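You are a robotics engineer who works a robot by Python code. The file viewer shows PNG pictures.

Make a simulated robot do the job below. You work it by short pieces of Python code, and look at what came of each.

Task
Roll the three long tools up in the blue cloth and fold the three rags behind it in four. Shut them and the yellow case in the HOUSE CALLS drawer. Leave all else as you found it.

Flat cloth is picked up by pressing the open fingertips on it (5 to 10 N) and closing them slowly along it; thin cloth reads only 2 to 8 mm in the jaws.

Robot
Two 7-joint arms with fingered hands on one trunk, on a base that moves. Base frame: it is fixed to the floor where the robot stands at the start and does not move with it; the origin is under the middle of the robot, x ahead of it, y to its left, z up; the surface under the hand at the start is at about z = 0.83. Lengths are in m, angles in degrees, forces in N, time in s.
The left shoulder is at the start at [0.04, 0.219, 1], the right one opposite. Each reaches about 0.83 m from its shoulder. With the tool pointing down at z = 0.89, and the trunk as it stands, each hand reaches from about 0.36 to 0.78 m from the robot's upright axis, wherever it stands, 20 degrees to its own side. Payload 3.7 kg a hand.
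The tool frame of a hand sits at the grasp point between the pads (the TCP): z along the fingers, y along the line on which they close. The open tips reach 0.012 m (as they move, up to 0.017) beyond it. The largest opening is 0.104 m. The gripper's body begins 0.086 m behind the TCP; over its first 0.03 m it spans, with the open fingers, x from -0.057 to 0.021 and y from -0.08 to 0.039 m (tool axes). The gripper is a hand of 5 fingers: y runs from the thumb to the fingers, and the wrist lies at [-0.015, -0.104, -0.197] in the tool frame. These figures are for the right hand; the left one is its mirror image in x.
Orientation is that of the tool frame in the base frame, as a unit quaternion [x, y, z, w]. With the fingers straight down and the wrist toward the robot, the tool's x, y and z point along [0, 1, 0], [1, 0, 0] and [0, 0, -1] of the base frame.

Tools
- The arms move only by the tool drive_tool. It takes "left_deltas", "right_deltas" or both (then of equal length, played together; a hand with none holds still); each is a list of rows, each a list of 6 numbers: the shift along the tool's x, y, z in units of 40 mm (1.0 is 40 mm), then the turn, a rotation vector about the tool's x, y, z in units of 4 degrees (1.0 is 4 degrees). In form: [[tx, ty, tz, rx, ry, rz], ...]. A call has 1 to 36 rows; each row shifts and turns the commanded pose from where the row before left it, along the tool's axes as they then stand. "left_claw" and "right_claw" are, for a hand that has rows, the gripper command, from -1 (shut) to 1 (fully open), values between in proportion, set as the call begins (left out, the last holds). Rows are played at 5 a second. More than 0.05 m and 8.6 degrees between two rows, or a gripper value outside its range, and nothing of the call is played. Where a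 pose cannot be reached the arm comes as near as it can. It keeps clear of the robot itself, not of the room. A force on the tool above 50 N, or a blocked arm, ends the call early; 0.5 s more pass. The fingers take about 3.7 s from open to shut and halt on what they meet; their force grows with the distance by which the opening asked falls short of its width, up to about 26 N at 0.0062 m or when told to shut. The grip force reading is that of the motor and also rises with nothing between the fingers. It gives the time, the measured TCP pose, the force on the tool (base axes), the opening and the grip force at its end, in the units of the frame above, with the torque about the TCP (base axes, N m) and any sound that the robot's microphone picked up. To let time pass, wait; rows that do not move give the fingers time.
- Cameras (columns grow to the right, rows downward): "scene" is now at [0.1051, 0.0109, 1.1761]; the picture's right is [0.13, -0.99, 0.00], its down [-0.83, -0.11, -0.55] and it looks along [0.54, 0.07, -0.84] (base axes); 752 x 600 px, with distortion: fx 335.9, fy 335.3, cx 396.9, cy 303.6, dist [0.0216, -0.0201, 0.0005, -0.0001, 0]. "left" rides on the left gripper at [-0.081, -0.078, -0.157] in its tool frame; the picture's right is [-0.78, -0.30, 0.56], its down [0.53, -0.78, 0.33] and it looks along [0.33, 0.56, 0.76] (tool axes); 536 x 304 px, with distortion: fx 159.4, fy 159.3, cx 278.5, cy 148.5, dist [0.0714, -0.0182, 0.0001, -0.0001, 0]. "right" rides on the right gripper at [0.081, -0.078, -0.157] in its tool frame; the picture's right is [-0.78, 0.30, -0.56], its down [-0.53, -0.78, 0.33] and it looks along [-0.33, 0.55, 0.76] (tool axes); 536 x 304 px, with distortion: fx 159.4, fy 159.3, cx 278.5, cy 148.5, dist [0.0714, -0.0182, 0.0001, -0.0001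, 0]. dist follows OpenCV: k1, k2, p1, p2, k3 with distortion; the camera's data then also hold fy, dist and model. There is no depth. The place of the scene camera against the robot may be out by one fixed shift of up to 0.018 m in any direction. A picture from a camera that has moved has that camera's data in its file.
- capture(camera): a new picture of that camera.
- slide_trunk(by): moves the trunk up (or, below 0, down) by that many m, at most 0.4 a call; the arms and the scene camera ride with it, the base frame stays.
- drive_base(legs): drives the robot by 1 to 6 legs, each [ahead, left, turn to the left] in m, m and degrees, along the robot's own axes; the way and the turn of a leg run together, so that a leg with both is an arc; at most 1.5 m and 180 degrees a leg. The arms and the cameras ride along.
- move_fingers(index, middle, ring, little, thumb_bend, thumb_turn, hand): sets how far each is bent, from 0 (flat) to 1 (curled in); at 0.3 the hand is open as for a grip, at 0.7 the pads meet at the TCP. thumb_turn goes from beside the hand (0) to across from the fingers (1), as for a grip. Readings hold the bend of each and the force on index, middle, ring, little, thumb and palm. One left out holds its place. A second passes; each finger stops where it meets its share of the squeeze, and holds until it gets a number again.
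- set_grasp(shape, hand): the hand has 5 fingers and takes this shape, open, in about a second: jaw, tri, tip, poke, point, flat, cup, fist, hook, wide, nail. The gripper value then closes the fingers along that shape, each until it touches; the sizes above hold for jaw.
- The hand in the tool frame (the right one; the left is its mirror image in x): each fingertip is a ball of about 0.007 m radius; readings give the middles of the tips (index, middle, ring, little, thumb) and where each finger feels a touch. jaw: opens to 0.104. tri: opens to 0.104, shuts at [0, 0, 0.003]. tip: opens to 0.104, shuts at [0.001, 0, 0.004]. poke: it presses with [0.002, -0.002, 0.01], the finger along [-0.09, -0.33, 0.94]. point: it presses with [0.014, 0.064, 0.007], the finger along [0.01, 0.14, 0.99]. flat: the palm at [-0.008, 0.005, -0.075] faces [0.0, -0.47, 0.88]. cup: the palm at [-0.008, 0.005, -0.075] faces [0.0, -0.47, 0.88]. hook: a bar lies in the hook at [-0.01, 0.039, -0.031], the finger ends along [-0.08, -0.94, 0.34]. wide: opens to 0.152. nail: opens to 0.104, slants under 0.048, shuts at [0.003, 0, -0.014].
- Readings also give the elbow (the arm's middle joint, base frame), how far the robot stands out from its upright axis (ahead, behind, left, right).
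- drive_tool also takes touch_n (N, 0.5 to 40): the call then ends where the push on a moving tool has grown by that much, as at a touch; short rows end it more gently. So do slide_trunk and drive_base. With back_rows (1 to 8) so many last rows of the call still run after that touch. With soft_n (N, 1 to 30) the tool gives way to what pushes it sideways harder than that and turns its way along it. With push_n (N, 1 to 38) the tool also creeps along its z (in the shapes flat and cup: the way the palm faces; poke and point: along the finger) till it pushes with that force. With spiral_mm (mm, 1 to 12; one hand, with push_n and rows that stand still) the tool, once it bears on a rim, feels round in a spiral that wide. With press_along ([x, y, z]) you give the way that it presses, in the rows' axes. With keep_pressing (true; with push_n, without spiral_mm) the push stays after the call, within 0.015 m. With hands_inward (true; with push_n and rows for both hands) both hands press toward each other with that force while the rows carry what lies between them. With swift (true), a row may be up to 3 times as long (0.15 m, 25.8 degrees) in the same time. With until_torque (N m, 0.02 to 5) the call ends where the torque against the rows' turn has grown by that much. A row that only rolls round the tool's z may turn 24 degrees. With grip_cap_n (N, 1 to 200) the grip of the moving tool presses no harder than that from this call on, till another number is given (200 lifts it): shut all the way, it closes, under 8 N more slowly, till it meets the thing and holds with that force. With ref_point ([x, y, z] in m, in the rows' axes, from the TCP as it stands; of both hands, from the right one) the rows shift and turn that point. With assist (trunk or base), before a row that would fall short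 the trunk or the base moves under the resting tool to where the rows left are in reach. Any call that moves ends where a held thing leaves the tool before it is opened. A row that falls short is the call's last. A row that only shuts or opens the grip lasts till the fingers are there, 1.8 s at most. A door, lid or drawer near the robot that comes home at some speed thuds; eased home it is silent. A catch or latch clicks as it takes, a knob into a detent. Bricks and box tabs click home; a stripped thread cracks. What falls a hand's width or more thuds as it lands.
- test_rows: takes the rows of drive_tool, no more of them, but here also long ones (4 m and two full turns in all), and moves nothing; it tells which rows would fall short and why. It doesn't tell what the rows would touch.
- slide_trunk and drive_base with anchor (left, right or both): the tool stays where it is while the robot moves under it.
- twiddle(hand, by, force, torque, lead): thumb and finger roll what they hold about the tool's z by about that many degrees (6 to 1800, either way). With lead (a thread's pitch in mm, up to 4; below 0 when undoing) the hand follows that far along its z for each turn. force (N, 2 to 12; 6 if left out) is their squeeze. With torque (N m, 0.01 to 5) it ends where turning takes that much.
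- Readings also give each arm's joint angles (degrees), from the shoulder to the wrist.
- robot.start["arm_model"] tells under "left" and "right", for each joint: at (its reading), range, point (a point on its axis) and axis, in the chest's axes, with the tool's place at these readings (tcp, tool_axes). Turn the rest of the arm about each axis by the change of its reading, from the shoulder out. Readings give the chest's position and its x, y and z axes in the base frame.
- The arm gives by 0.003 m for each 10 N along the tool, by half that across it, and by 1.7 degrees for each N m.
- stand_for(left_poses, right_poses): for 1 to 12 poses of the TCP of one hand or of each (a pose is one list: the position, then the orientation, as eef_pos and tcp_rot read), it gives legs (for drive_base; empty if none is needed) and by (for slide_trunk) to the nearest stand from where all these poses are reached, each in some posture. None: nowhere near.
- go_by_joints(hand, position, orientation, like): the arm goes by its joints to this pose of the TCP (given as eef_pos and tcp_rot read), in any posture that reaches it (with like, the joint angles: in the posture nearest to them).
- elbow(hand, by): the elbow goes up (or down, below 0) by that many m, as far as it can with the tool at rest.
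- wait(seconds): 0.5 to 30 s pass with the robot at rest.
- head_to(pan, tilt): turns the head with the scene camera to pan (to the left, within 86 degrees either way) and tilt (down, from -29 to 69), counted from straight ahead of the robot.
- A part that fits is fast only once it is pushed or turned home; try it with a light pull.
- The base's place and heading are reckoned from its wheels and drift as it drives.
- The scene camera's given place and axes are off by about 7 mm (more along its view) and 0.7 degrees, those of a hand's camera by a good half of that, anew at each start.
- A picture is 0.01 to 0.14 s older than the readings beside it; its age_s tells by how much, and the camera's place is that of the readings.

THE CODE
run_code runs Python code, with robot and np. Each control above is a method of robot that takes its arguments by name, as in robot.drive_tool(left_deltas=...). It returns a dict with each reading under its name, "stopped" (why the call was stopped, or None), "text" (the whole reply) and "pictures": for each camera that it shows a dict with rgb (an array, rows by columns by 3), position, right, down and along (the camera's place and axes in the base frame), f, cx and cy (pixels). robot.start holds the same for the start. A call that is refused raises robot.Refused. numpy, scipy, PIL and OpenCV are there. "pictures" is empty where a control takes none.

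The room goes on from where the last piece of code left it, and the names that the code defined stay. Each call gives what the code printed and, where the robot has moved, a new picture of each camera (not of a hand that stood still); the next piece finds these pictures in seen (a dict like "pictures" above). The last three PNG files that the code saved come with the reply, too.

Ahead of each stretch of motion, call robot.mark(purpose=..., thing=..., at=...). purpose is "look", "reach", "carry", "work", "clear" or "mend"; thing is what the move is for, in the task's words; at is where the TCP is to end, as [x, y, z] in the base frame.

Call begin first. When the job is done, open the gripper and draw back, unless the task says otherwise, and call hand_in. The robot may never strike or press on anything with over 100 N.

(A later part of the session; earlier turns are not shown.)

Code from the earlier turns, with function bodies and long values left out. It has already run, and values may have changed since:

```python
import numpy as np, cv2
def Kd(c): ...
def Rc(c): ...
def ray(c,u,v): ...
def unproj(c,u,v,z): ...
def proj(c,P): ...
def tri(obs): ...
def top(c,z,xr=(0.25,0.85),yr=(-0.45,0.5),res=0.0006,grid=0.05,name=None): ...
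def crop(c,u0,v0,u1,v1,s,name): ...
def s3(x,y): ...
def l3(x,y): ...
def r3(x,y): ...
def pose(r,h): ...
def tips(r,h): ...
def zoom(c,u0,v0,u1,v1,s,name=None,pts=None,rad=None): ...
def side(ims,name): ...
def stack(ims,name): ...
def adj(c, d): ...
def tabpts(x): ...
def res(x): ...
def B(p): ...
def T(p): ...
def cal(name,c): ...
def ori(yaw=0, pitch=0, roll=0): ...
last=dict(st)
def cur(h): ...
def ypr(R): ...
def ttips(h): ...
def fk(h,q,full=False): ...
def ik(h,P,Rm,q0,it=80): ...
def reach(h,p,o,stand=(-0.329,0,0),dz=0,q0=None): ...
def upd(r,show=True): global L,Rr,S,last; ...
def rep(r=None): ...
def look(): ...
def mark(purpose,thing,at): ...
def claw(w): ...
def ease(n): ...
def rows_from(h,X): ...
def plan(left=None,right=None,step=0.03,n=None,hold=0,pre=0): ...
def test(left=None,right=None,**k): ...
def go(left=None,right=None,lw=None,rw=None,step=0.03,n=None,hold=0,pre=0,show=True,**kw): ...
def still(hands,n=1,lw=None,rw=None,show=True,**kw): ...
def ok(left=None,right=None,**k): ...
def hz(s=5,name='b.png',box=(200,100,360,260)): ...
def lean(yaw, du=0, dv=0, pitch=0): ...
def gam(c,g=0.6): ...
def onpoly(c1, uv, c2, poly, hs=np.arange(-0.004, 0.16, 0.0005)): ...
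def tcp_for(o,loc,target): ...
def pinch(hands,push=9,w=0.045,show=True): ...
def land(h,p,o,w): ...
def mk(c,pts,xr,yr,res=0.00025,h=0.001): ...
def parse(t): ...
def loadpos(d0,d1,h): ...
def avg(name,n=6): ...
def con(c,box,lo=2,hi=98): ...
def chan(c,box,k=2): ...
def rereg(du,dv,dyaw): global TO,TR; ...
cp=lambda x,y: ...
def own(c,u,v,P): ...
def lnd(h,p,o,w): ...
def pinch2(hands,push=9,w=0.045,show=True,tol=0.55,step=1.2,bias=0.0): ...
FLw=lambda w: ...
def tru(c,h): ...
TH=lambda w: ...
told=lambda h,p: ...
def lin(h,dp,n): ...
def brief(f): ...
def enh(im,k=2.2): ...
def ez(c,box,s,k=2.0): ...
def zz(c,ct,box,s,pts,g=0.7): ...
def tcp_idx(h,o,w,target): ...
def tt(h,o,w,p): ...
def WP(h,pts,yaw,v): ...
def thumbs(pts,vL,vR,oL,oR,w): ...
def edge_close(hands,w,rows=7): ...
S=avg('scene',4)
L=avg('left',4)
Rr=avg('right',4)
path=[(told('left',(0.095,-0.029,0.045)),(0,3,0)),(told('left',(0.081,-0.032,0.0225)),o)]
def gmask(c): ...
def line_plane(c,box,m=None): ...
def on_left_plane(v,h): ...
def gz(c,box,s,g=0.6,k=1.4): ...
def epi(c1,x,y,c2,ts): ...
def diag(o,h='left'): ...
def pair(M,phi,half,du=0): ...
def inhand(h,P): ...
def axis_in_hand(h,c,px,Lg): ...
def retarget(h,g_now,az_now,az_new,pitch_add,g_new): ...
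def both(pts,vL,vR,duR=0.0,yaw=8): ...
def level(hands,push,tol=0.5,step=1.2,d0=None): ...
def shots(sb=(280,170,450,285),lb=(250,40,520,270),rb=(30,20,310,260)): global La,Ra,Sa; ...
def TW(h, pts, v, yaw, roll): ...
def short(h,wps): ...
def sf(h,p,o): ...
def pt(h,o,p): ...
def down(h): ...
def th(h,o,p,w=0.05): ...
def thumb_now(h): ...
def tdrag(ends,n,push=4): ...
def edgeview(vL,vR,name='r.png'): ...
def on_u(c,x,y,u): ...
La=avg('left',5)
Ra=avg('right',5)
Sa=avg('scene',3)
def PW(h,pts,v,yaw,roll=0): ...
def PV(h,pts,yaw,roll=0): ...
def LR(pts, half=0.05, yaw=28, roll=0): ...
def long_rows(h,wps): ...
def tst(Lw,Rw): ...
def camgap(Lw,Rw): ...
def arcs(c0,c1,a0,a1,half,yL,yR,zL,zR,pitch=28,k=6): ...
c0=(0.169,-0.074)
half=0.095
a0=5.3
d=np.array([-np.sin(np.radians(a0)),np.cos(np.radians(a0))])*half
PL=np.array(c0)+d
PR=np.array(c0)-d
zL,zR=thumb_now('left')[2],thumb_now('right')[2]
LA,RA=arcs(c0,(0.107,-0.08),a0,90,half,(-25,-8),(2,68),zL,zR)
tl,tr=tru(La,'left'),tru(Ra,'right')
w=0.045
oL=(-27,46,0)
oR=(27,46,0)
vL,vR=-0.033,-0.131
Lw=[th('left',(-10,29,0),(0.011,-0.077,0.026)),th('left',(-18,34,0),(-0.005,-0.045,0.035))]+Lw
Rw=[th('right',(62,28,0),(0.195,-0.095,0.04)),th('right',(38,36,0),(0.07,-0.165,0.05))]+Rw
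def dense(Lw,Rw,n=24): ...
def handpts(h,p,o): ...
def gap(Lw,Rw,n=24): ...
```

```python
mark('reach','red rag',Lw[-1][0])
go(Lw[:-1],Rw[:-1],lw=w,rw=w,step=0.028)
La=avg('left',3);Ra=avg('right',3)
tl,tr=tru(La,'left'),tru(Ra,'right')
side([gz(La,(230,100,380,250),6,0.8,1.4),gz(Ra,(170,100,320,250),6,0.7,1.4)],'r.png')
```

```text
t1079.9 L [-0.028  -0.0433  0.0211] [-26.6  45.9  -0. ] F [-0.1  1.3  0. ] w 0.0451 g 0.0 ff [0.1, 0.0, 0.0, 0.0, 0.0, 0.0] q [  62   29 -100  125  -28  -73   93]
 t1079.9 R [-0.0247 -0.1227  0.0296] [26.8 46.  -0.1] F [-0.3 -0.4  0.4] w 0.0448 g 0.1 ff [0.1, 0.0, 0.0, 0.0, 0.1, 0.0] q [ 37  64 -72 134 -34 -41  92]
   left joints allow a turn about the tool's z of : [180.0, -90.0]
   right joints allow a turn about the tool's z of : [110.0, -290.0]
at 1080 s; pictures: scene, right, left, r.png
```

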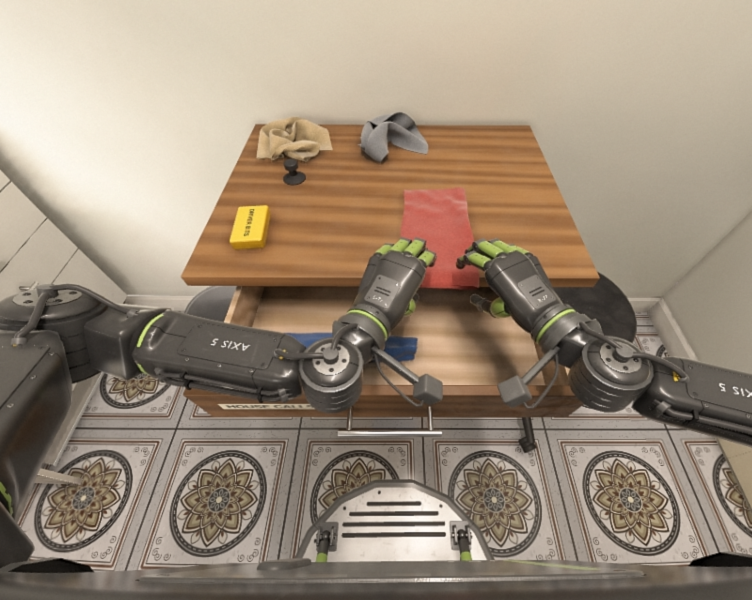

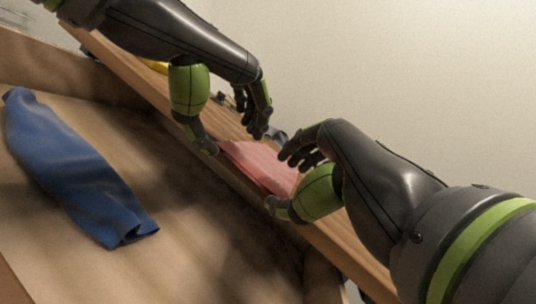

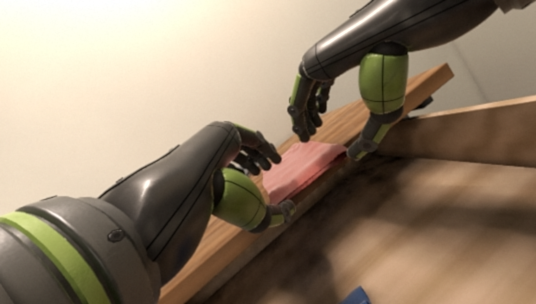

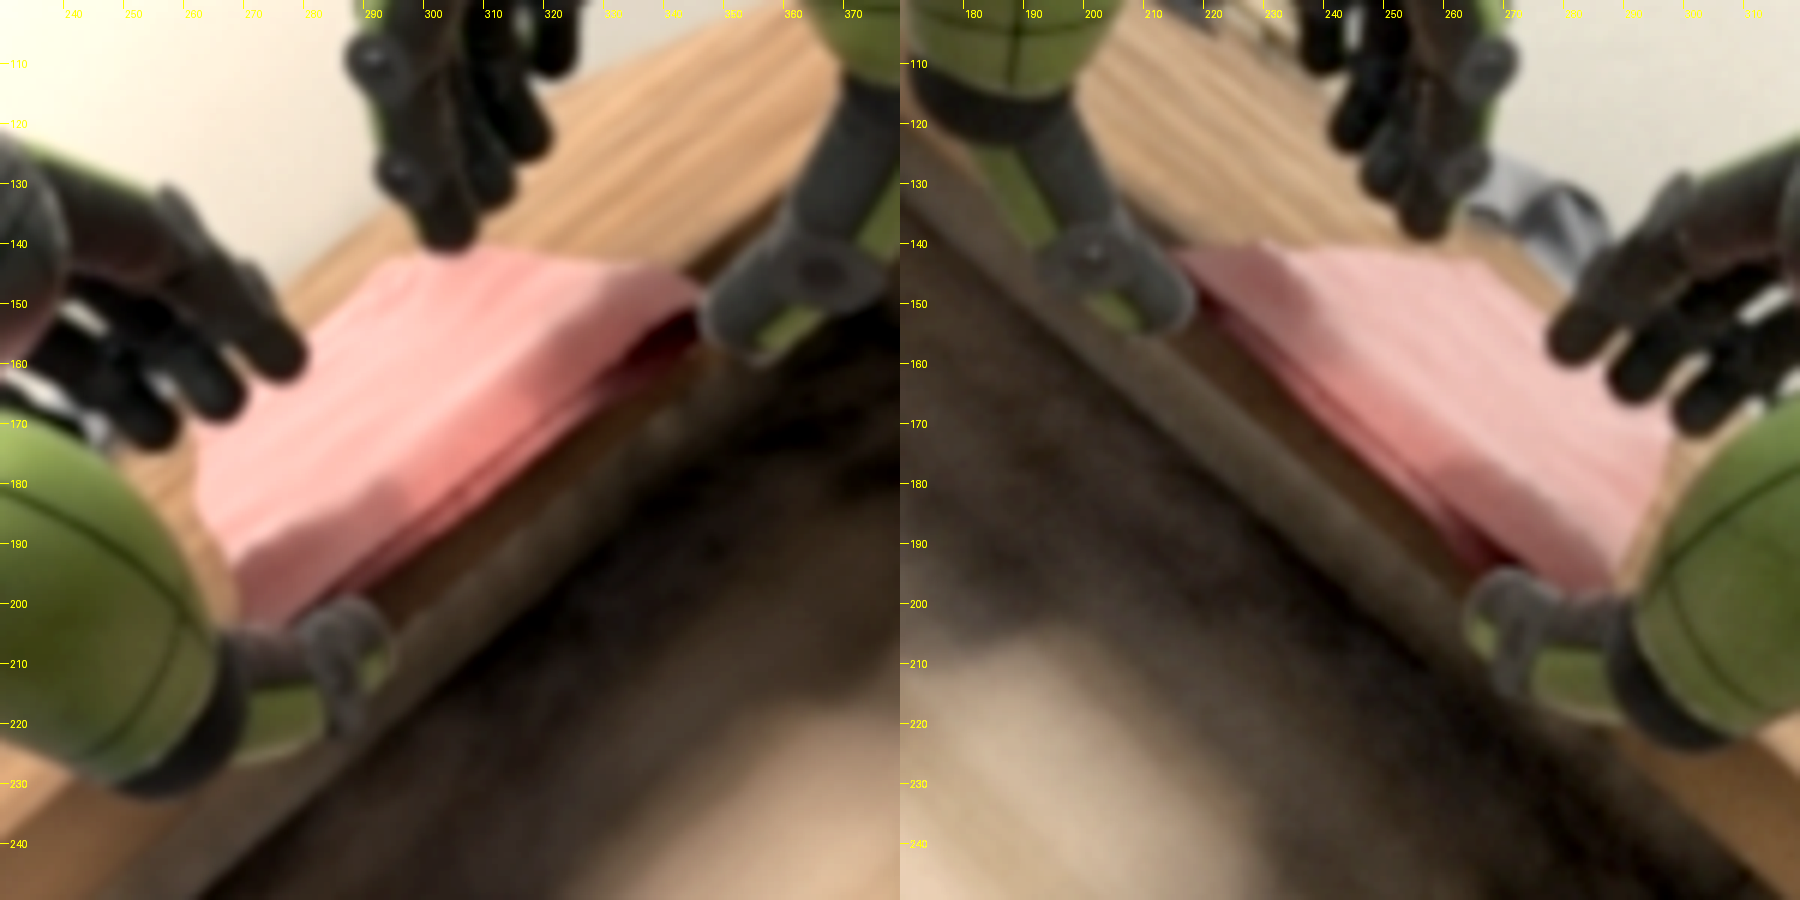

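```python
print(T(last['right_elbow']),T(last['left_elbow']))
vL,vR=-0.031,-0.133
Lw,Rw=thumbs([(-0.035,-0.018),(-0.02,-0.024),(-0.0115,-0.017),(-0.0105,-0.005),(-0.0105,0.002)],vL,vR,oL,oR,w)
if ok(Lw,Rw):
    go(Lw,Rw,n=9,show=False)
    edge_close(['left','right'],w,rows=8)
print(np.array(last['left_fingertips'])[[0,1,4]]); print(np.array(last['right_fingertips'])[[0,1,4]])
La=avg('left',3);Ra=avg('right',3)
side([gz(La,(240,110,370,220),7,0.6,1.4),gz(Ra,(180,110,310,220),7,0.55,1.4)],'r.png')
```

```text
[-0.3314 -0.4954  0.137 ] [-0.1807  0.3568  0.1178]
 t1084.8 L [-0.0067 -0.034   0.0096] [-27.1  46.2   0.3] F [-0.   0.7  0.5] w 0.0 g 13.3 ff [0.1, 0.0, 0.1, 0.1, 0.2, 0.0] q [  62   31 -101  121  -30  -67   96]
 t1084.8 R [-0.0016 -0.1291  0.0177] [27.3 46.   0.1] F [-0.3  0.   0.3] w 0.0 g 26.1 ff [0.0, 0.0, 0.0, 0.1, 0.0, 0.1] q [ 38  63 -72 128 -35 -37  94]
   left_mean force : [-0.08, 0.81, 0.16]
   right_mean force : [-0.33, 0.15, 0.22]
   left joints allow a turn about the tool's z of : [200.0, -100.0]
   right joints allow a turn about the tool's z of : [120.0, -290.0]
[[-0.0062  0.004   0.0051]
 [ 0.0123  0.0007  0.0043]
 [ 0.0004 -0.0065  0.0036]]
[[ 0.0067  0.0036  0.0044]
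 [-0.013   0.0014  0.0041]
 [-0.001  -0.0053  0.0036]]
at 1085 s; pictures: scene, right, left, r.png
```

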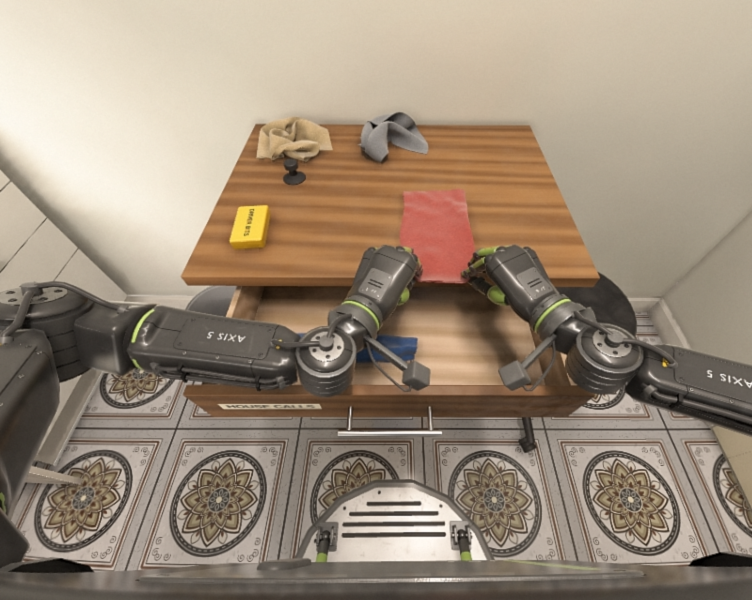

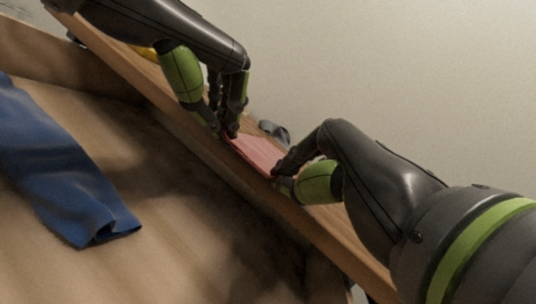

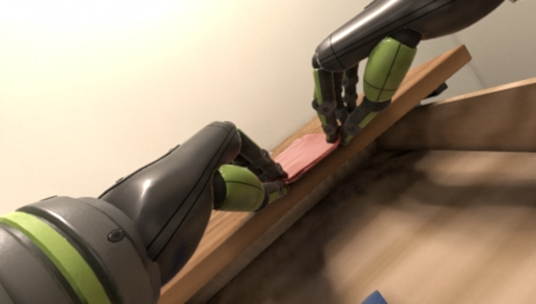

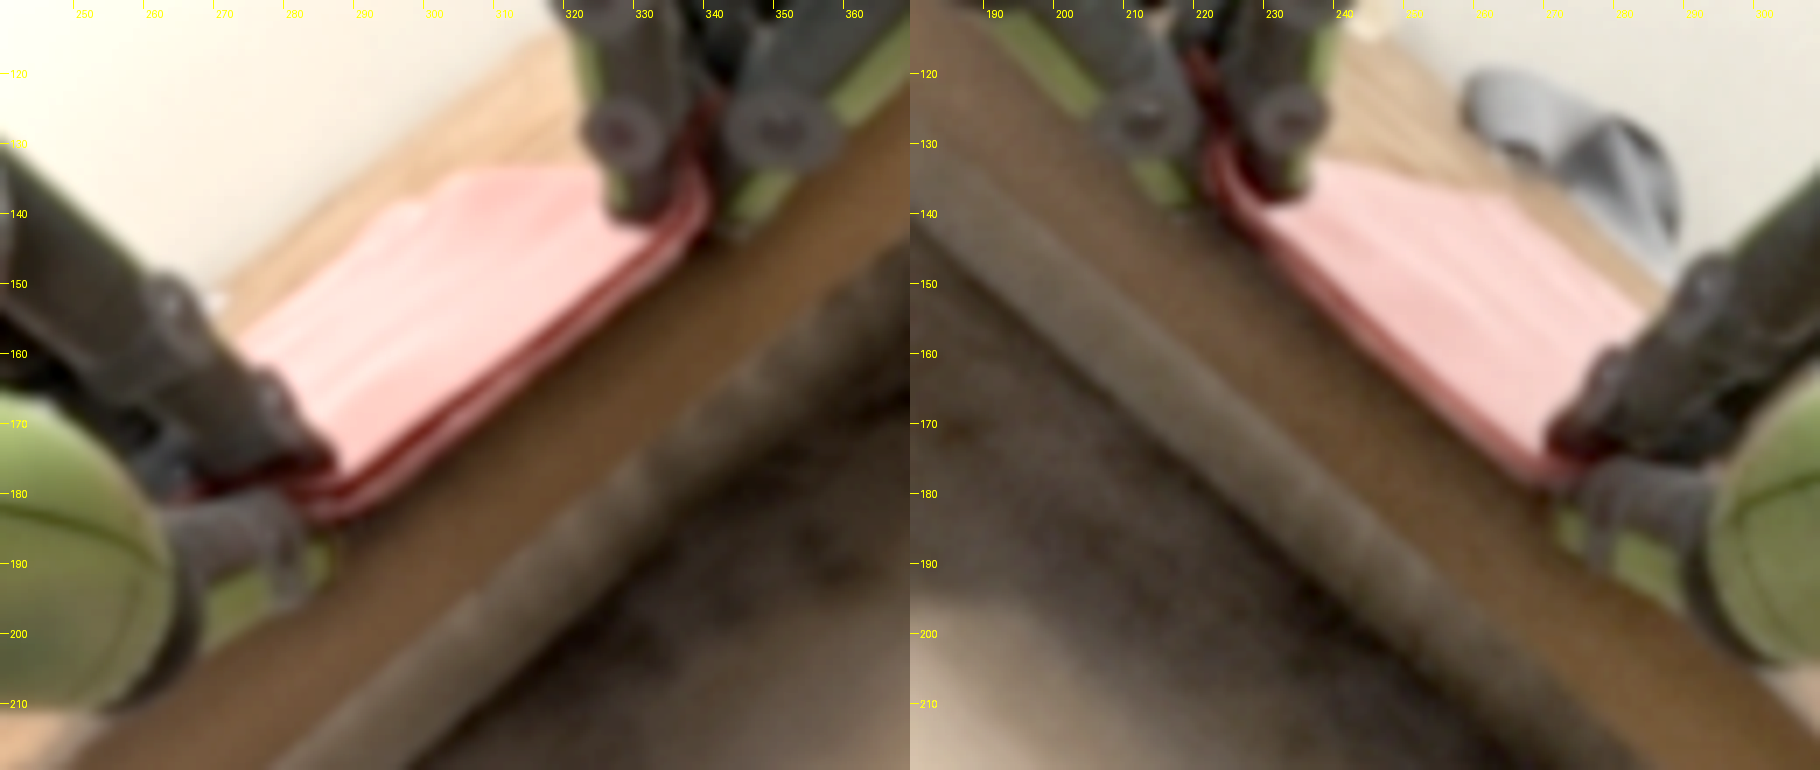

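```python
def LR(pts,half=0.0475):
    # pts: (u,vc,h,pitch,yaw,roll)
    Lw=[(told('left',np.array([p[0],p[1]+half,p[2]])),(-p[4],p[3],-p[5])) for p in pts]
    Rw=[(told('right',np.array([p[0],p[1]-half,p[2]])),(p[4],p[3],p[5])) for p in pts]
    return Lw,Rw
vc=-0.122
A=[(0.002,-0.088,0.08,36,27,1),(0.0,-0.104,0.16,24,27,3),(-0.012,-0.118,0.215,16,27,5),(-0.026,vc,0.19,13,27,6),(-0.026,vc,0.135,12,27,6)]
Bp=[(-0.04,vc,0.12,11,27,6),(-0.095,vc,0.067,2,30,9),(-0.148,vc,0.014,-6,33,10)]
Cp=[(-0.12,vc,-0.005,-4,32,10),(-0.08,vc,-0.035,4,30,8),(-0.056,vc,-0.07,12,27,5),(-0.05,vc,-0.092,15,27,4)]
print(gap(*LR(A+Bp+Cp),n=36)); print(tst(*LR(A+Bp+Cp)))
r=robot.wait(seconds=0.5); upd(r)
```

```text
[0.048 0.047 0.047 0.046 0.046 0.045 0.044 0.044 0.042 0.039 0.038 0.036 0.035 0.035 0.034 0.033 0.033 0.031 0.03  0.032 0.034 0.032 0.029 0.026 0.022 0.02
 0.02  0.023 0.025 0.028 0.031 0.033 0.028 0.029 0.029 0.029]
ok
 t1085.8 L [-0.0063 -0.0337  0.0101] [-27.   46.2   0.2] F [0.  1.  0.4] w 0.0 g 7.6 ff [0.1, 0.1, 0.0, 0.0, 0.1, 0.0] q [  62   31 -101  121  -30  -67   96]
 t1085.8 R [-0.0015 -0.1289  0.0176] [27.3 46.   0.1] F [-0.3  0.   0.4] w 0.0 g 25.5 ff [0.1, 0.0, 0.0, 0.0, 0.0, 0.0] q [ 38  63 -72 128 -35 -37  94]
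   left_mean force : [0.1, 0.76, 0.37]
   right_mean force : [-0.32, 0.24, 0.35]
at 1086 s; pictures: scene
```

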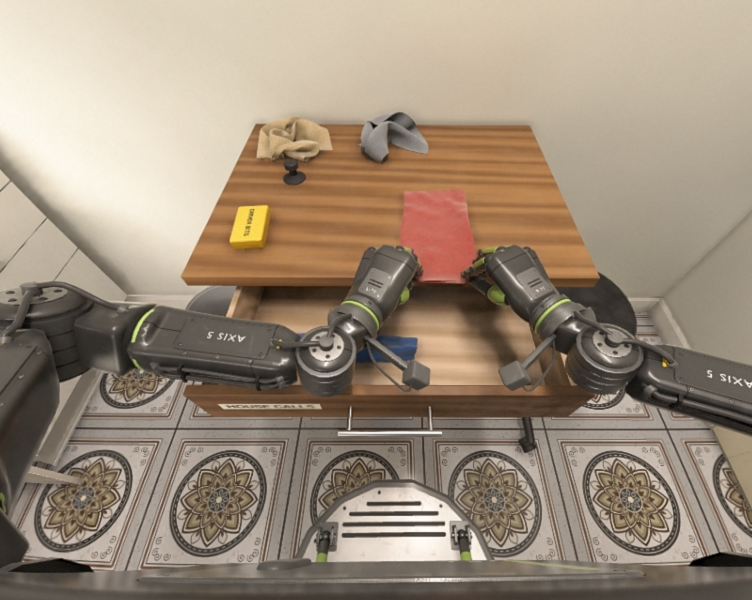

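```python
print(np.array(last['left_fingertips']),last['left_bend'],last['right_bend'])
La=avg('left',4);Ra=avg('right',4)
side([gz(La,(250,150,320,210),13,0.5,1.5),gz(Ra,(195,100,260,160),13,0.45,1.5)],'r.png')
r=robot.capture(camera='left'); print({k:r[k] for k in r if 'finger_force' in k})
```

```text
[[-0.0068  0.0043  0.0045]
 [ 0.0108  0.0012  0.0052]
 [ 0.0266  0.0001  0.0015]
 [ 0.0427  0.0014 -0.0123]
 [ 0.0005 -0.0089  0.0039]] [0.68, 0.71, 0.72, 0.72, 0.7, 1.0] [0.68, 0.71, 0.72, 0.72, 0.7, 1.0]
{}
at 1087 s; pictures: r.png
```

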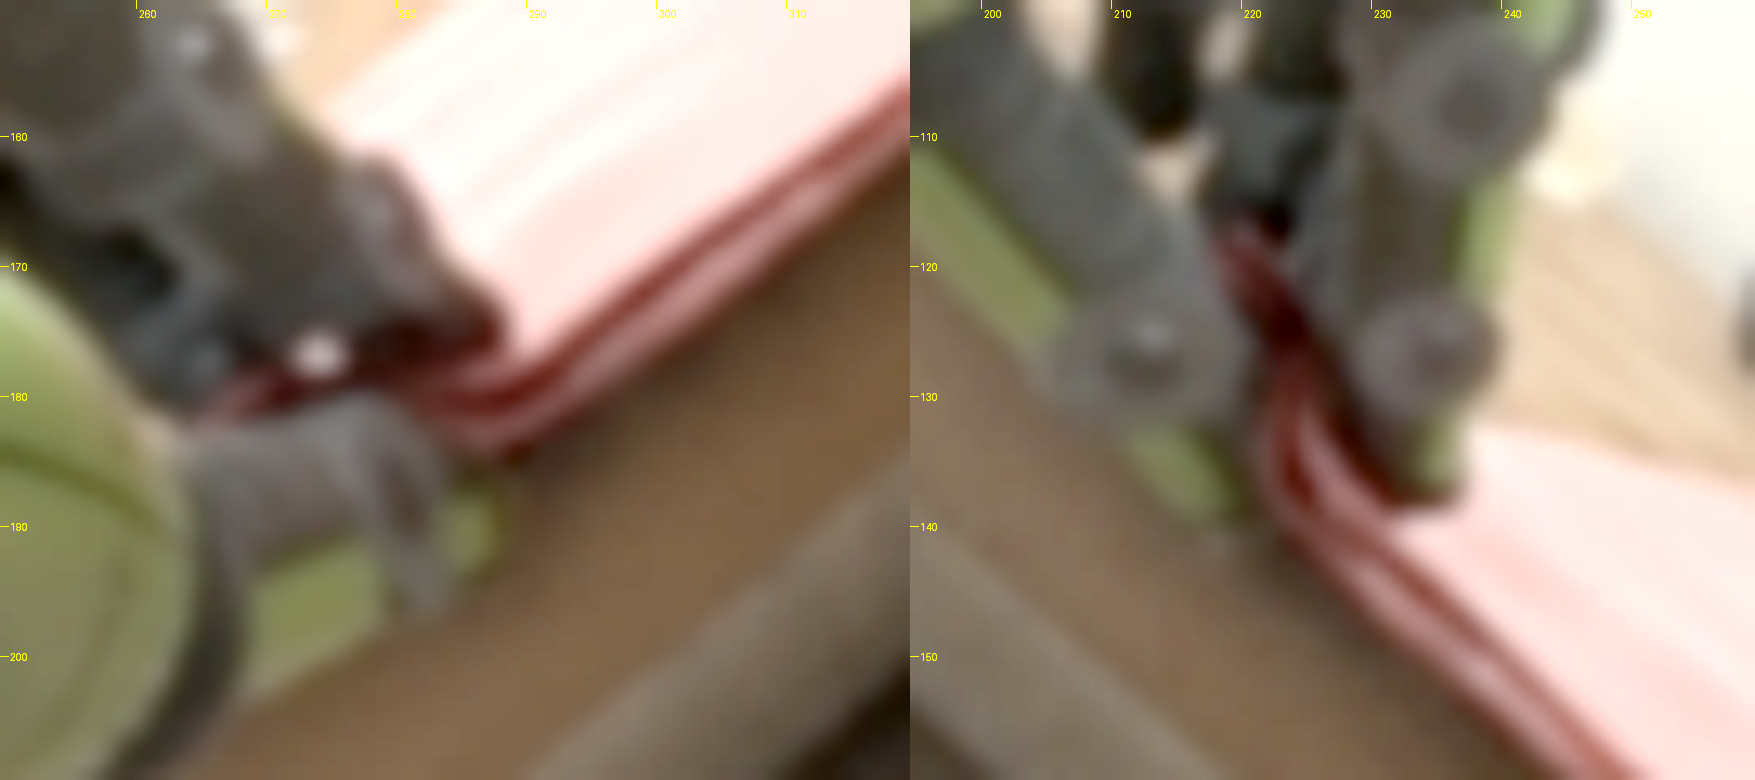

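```python
mark('carry','red rag',(-0.05,vc,-0.092))
go(*LR(A),lw=0,rw=0,step=0.028,hold=2)
shots(sb=(340,120,560,380),lb=(240,60,536,304),rb=(10,60,310,304))
gz(Sa,(340,100,580,380),5,0.8,1.3).save('s.png')
```

```text
t1090.0 L [-0.0285 -0.0762  0.1329] [-27.2  11.9  -6.2] F [-7.8  2.4 -3.5] w 0.0 g 26.2 ff [0.0, 0.1, 0.1, 0.0, 0.0, 0.1] q [ 92  20 -82 117  50 -75  76]
 t1090.0 R [-0.0253 -0.1692  0.1417] [27.2 11.9  6.2] F [-0.4  3.4  0.1] w 0.0 g 25.8 ff [0.0, 0.0, 0.0, 0.0, 0.0, 0.0] q [ 90  68 -78 129  72 -57  43]
   left_mean force : [-0.77, -2.89, 0.02]
   right_mean force : [0.13, 3.04, 0.04]
   left joints allow a turn about the tool's z of : [220.0, -110.0]
   right joints allow a turn about the tool's z of : [130.0, -210.0]
at 1091 s; pictures: scene, right, left, l.png, r.png, s.png
```

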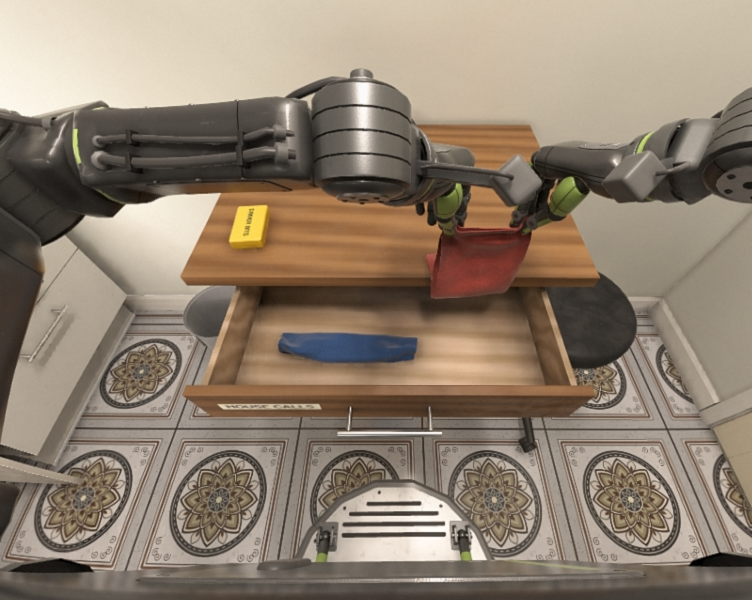

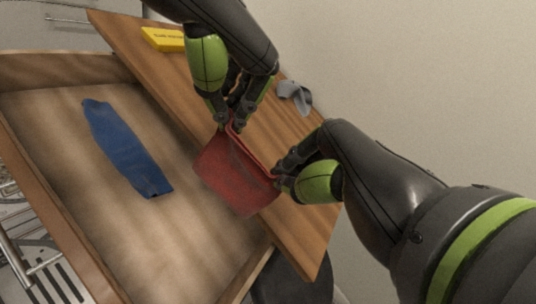

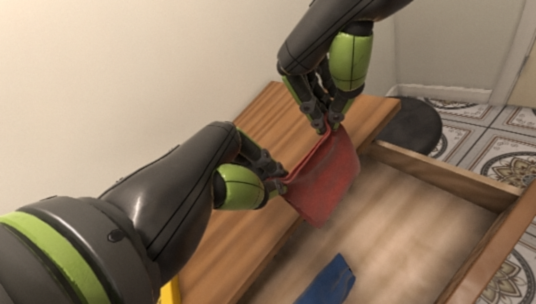

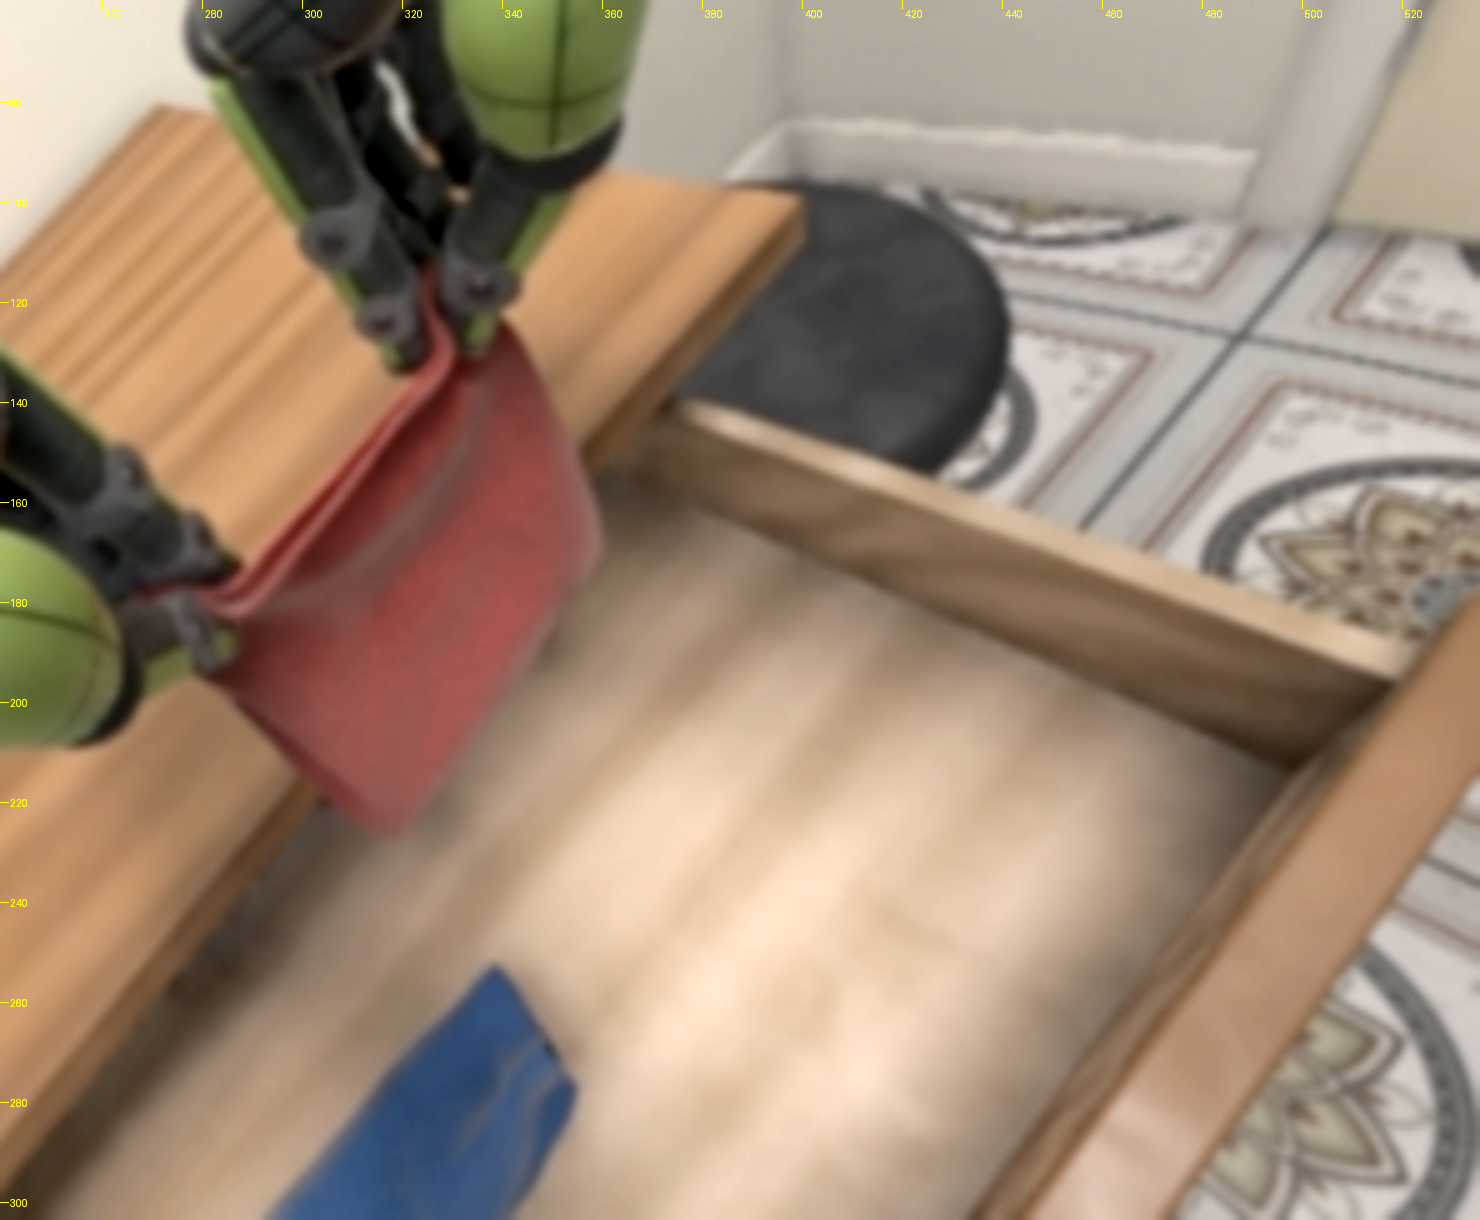

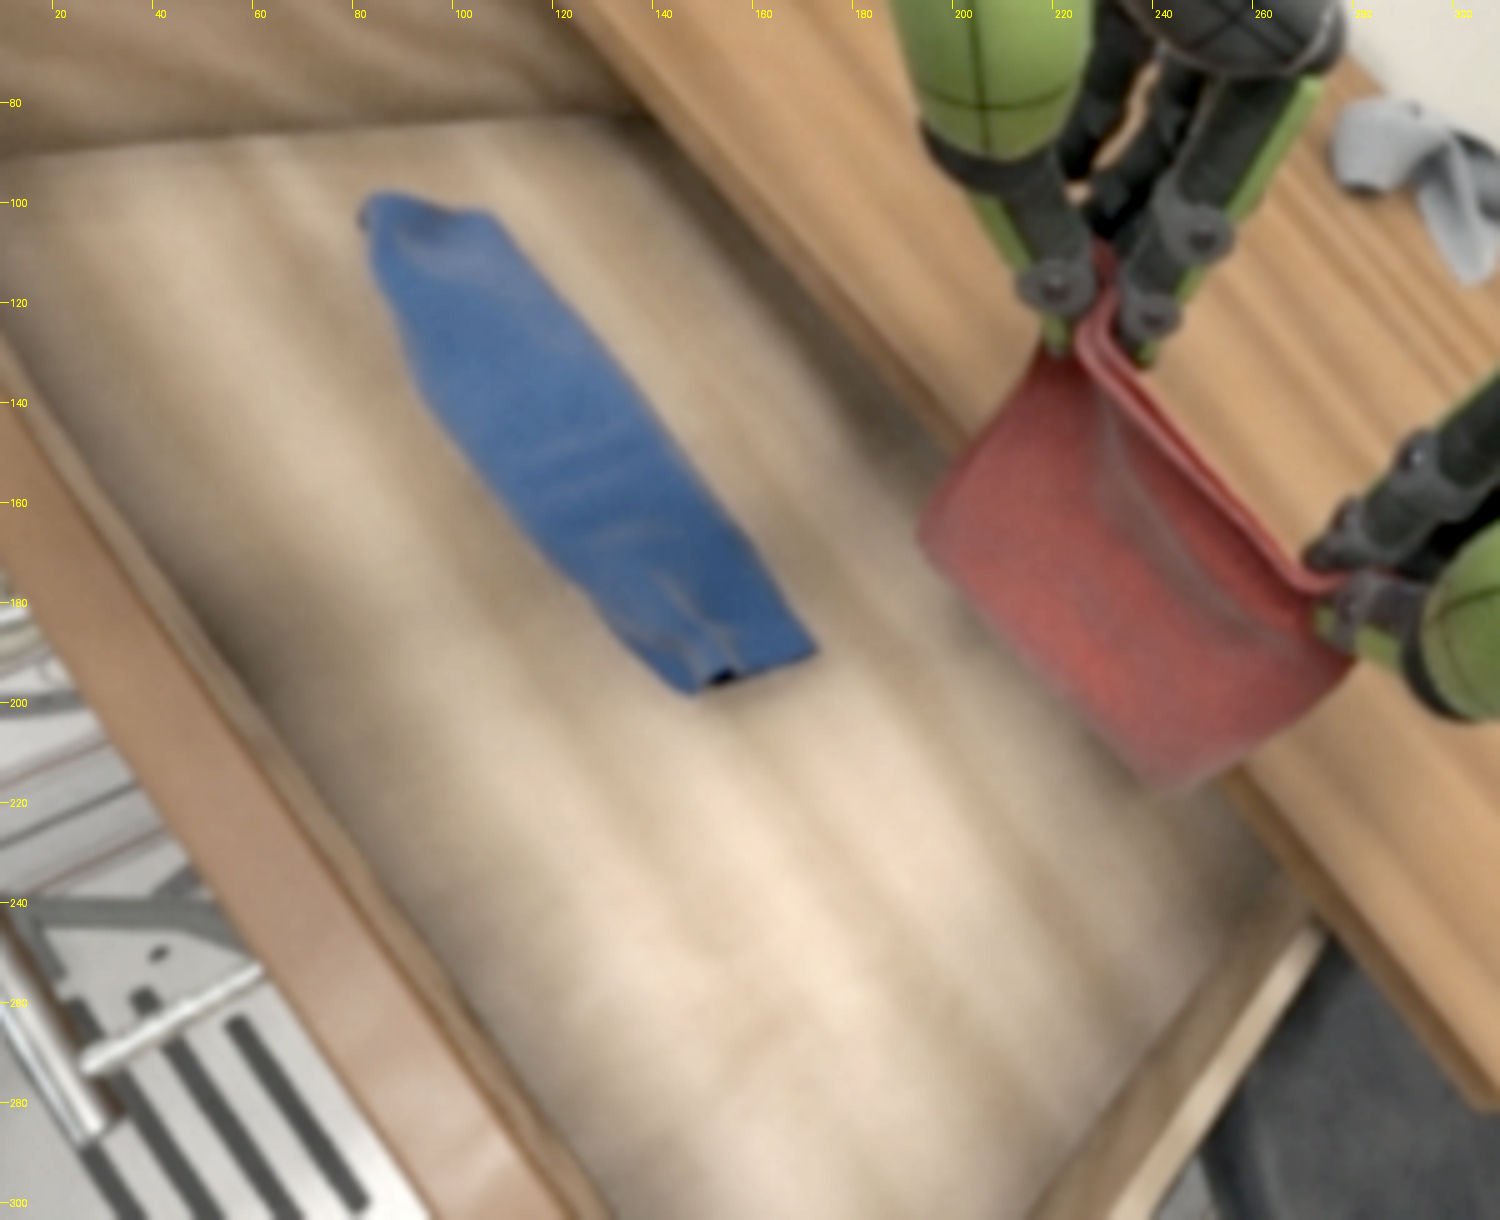

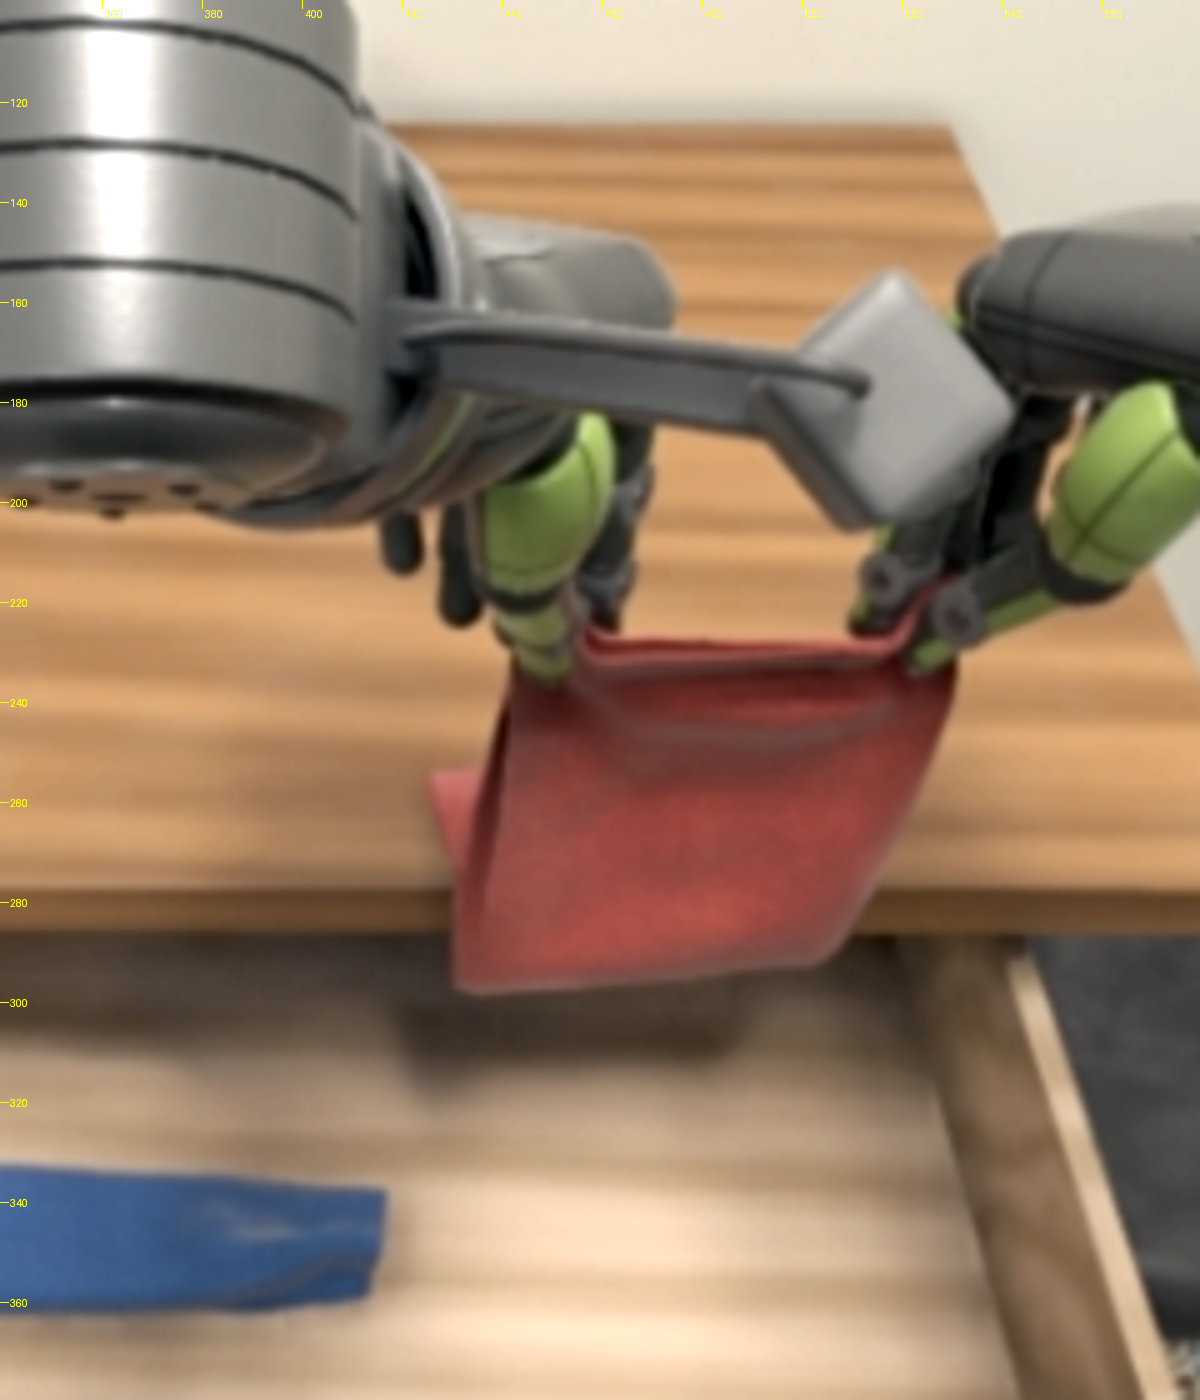

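```python
A2=[(-0.034,vc,0.19,12,27,6),(-0.038,vc,0.247,12,27,6)]
A3=[(-0.032,vc,0.2,12,27,6),(-0.028,vc,0.137,12,27,6)]
hf=0.045
print(tst(*LR(A2+A3,hf)),gap(*LR(A2+A3,hf)).min())
mark('mend','red rag',(-0.028,vc,0.137))
go(*LR(A2,hf),step=0.025,hold=2)
look(); gz(S,(340,60,640,380),4,0.8,1.3).save('s.png')
```

```text
ok 0.028
 t1093.3 L [-0.039  -0.0764  0.2423] [-27.   11.9  -6.1] F [-0.1 -1.  -0.4] w 0.0 g 26.0 ff [0.0, 0.0, 0.0, 0.1, 0.0, 0.1] q [104  19 -74 112  66 -81  72]
 t1093.3 R [-0.0354 -0.168   0.2503] [27.  12.   6.2] F [-0.4  1.4 -0.1] w 0.0 g 26.0 ff [0.0, 0.1, 0.1, 0.1, 0.0, 0.0] q [102  64 -69 123  87 -71  40]
   left_mean force : [-0.14, -0.68, -0.21]
   right_mean force : [-0.12, 1.23, -0.19]
   left joints allow a turn about the tool's z of : [200.0, -130.0]
   right joints allow a turn about the tool's z of : [170.0, -190.0]
at 1093 s; pictures: scene, right, left, s.png
```

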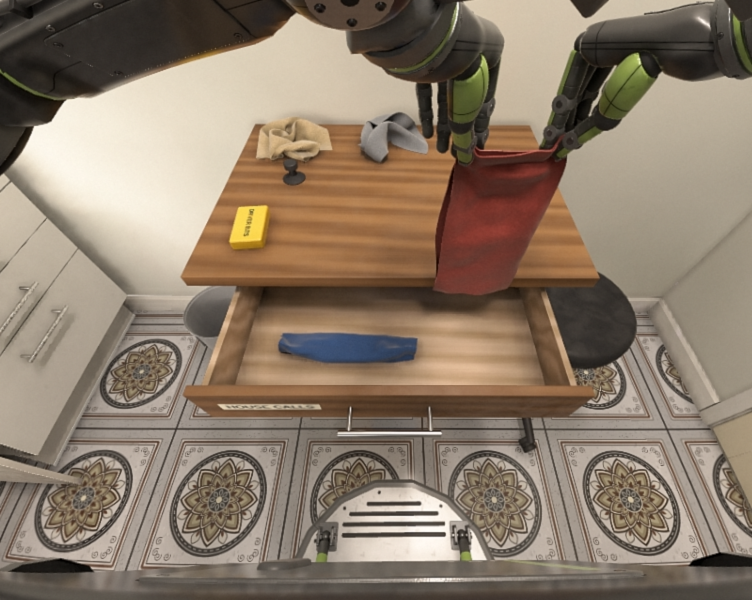

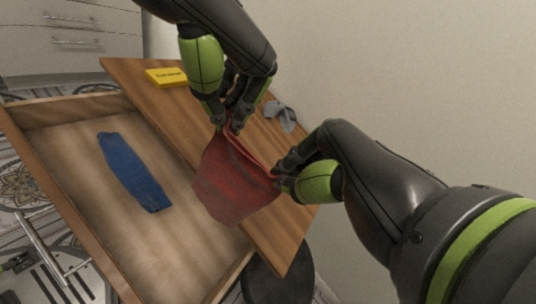

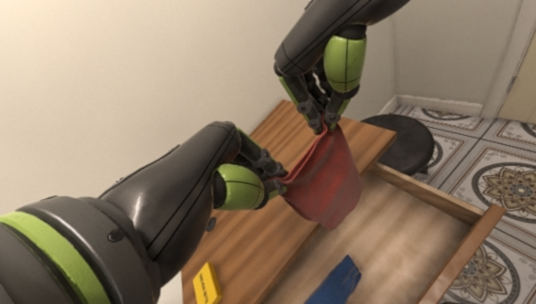

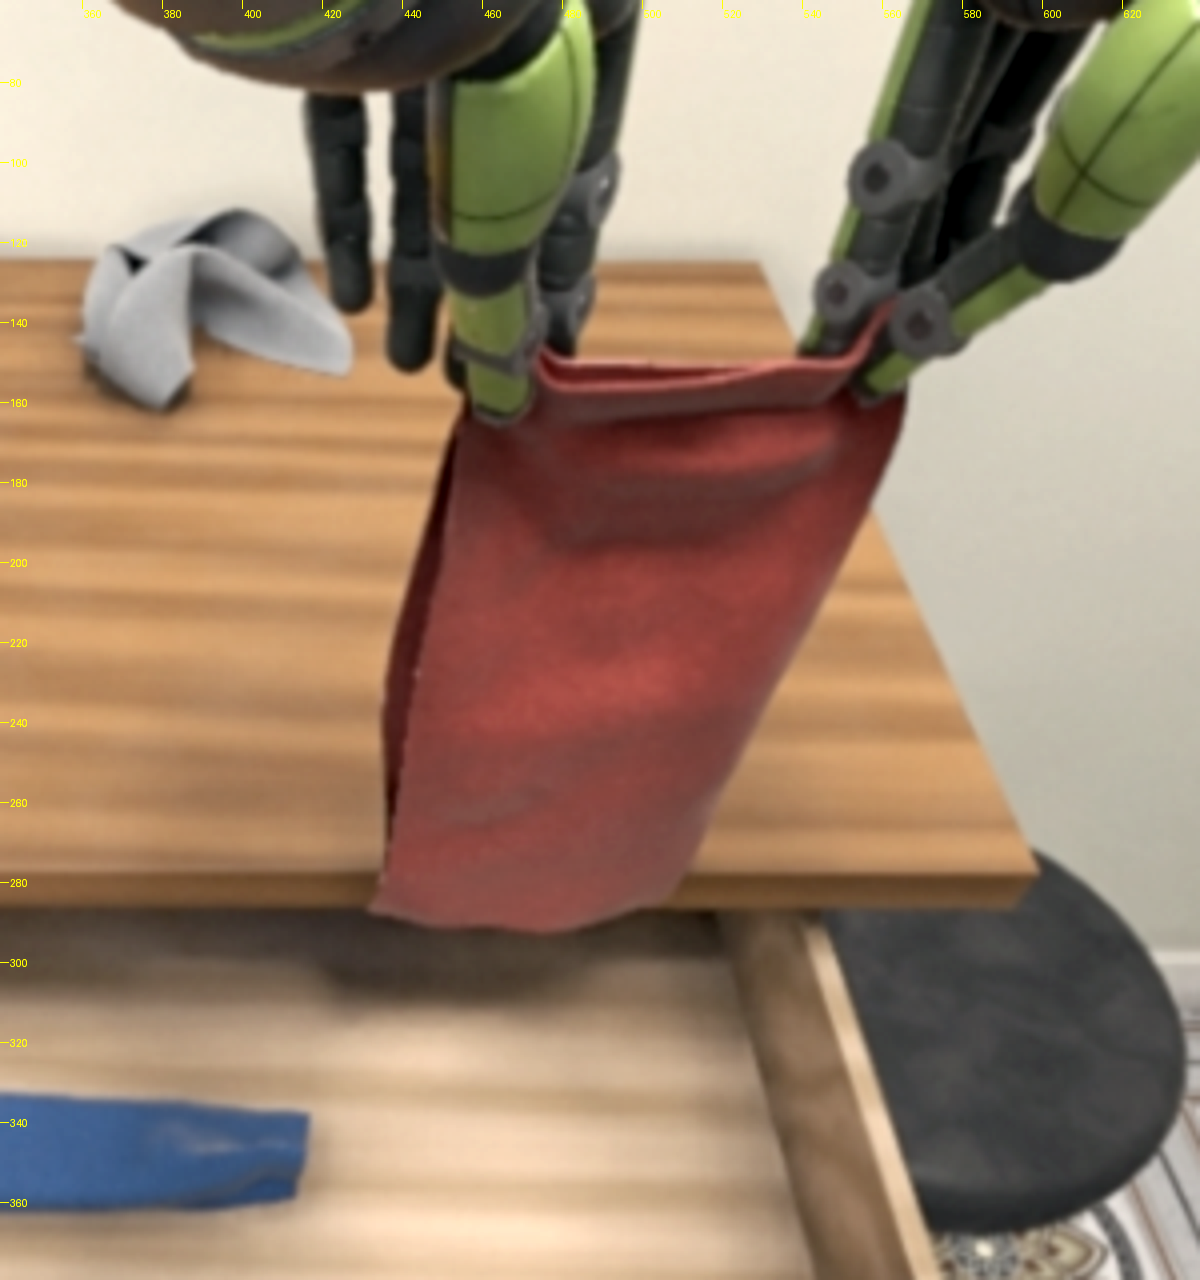

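```python
A3=[(-0.047,vc,0.215,11,27,6),(-0.038,vc,0.17,11,27,6),(-0.032,vc,0.137,11,27,6)]
mark('carry','red rag',(-0.032,vc,0.137))
go(*LR(A3,hf),step=0.02,hold=2)
look(); side([gz(S,(380,200,560,380),5,0.8,1.3),gz(L,(250,120,430,300),5,0.7,1.3)],'s.png')
tl,tr=tru(L,'left'),tru(Rr,'right')
```

```text
t1095.7 L [-0.0343 -0.0763  0.1332] [-27.   11.1  -5.8] F [-0.   0.1  0.1] w 0.0 g 26.4 ff [0.0, 0.0, 0.0, 0.0, 0.0, 0.0] q [ 93  20 -83 117  52 -76  77]
 t1095.7 R [-0.0298 -0.1672  0.1416] [26.6 11.   5.8] F [-0.2  0.4 -0.2] w 0.0 g 25.9 ff [0.1, 0.0, 0.0, 0.1, 0.0, 0.0] q [ 90  68 -77 130  72 -59  44]
   left_mean force : [0.03, 0.12, -0.05]
   right_mean force : [-0.04, 0.34, -0.29]
   left joints allow a turn about the tool's z of : [220.0, -110.0]
   right joints allow a turn about the tool's z of : [130.0, -210.0]
at 1096 s; pictures: scene, right, left, s.png
```

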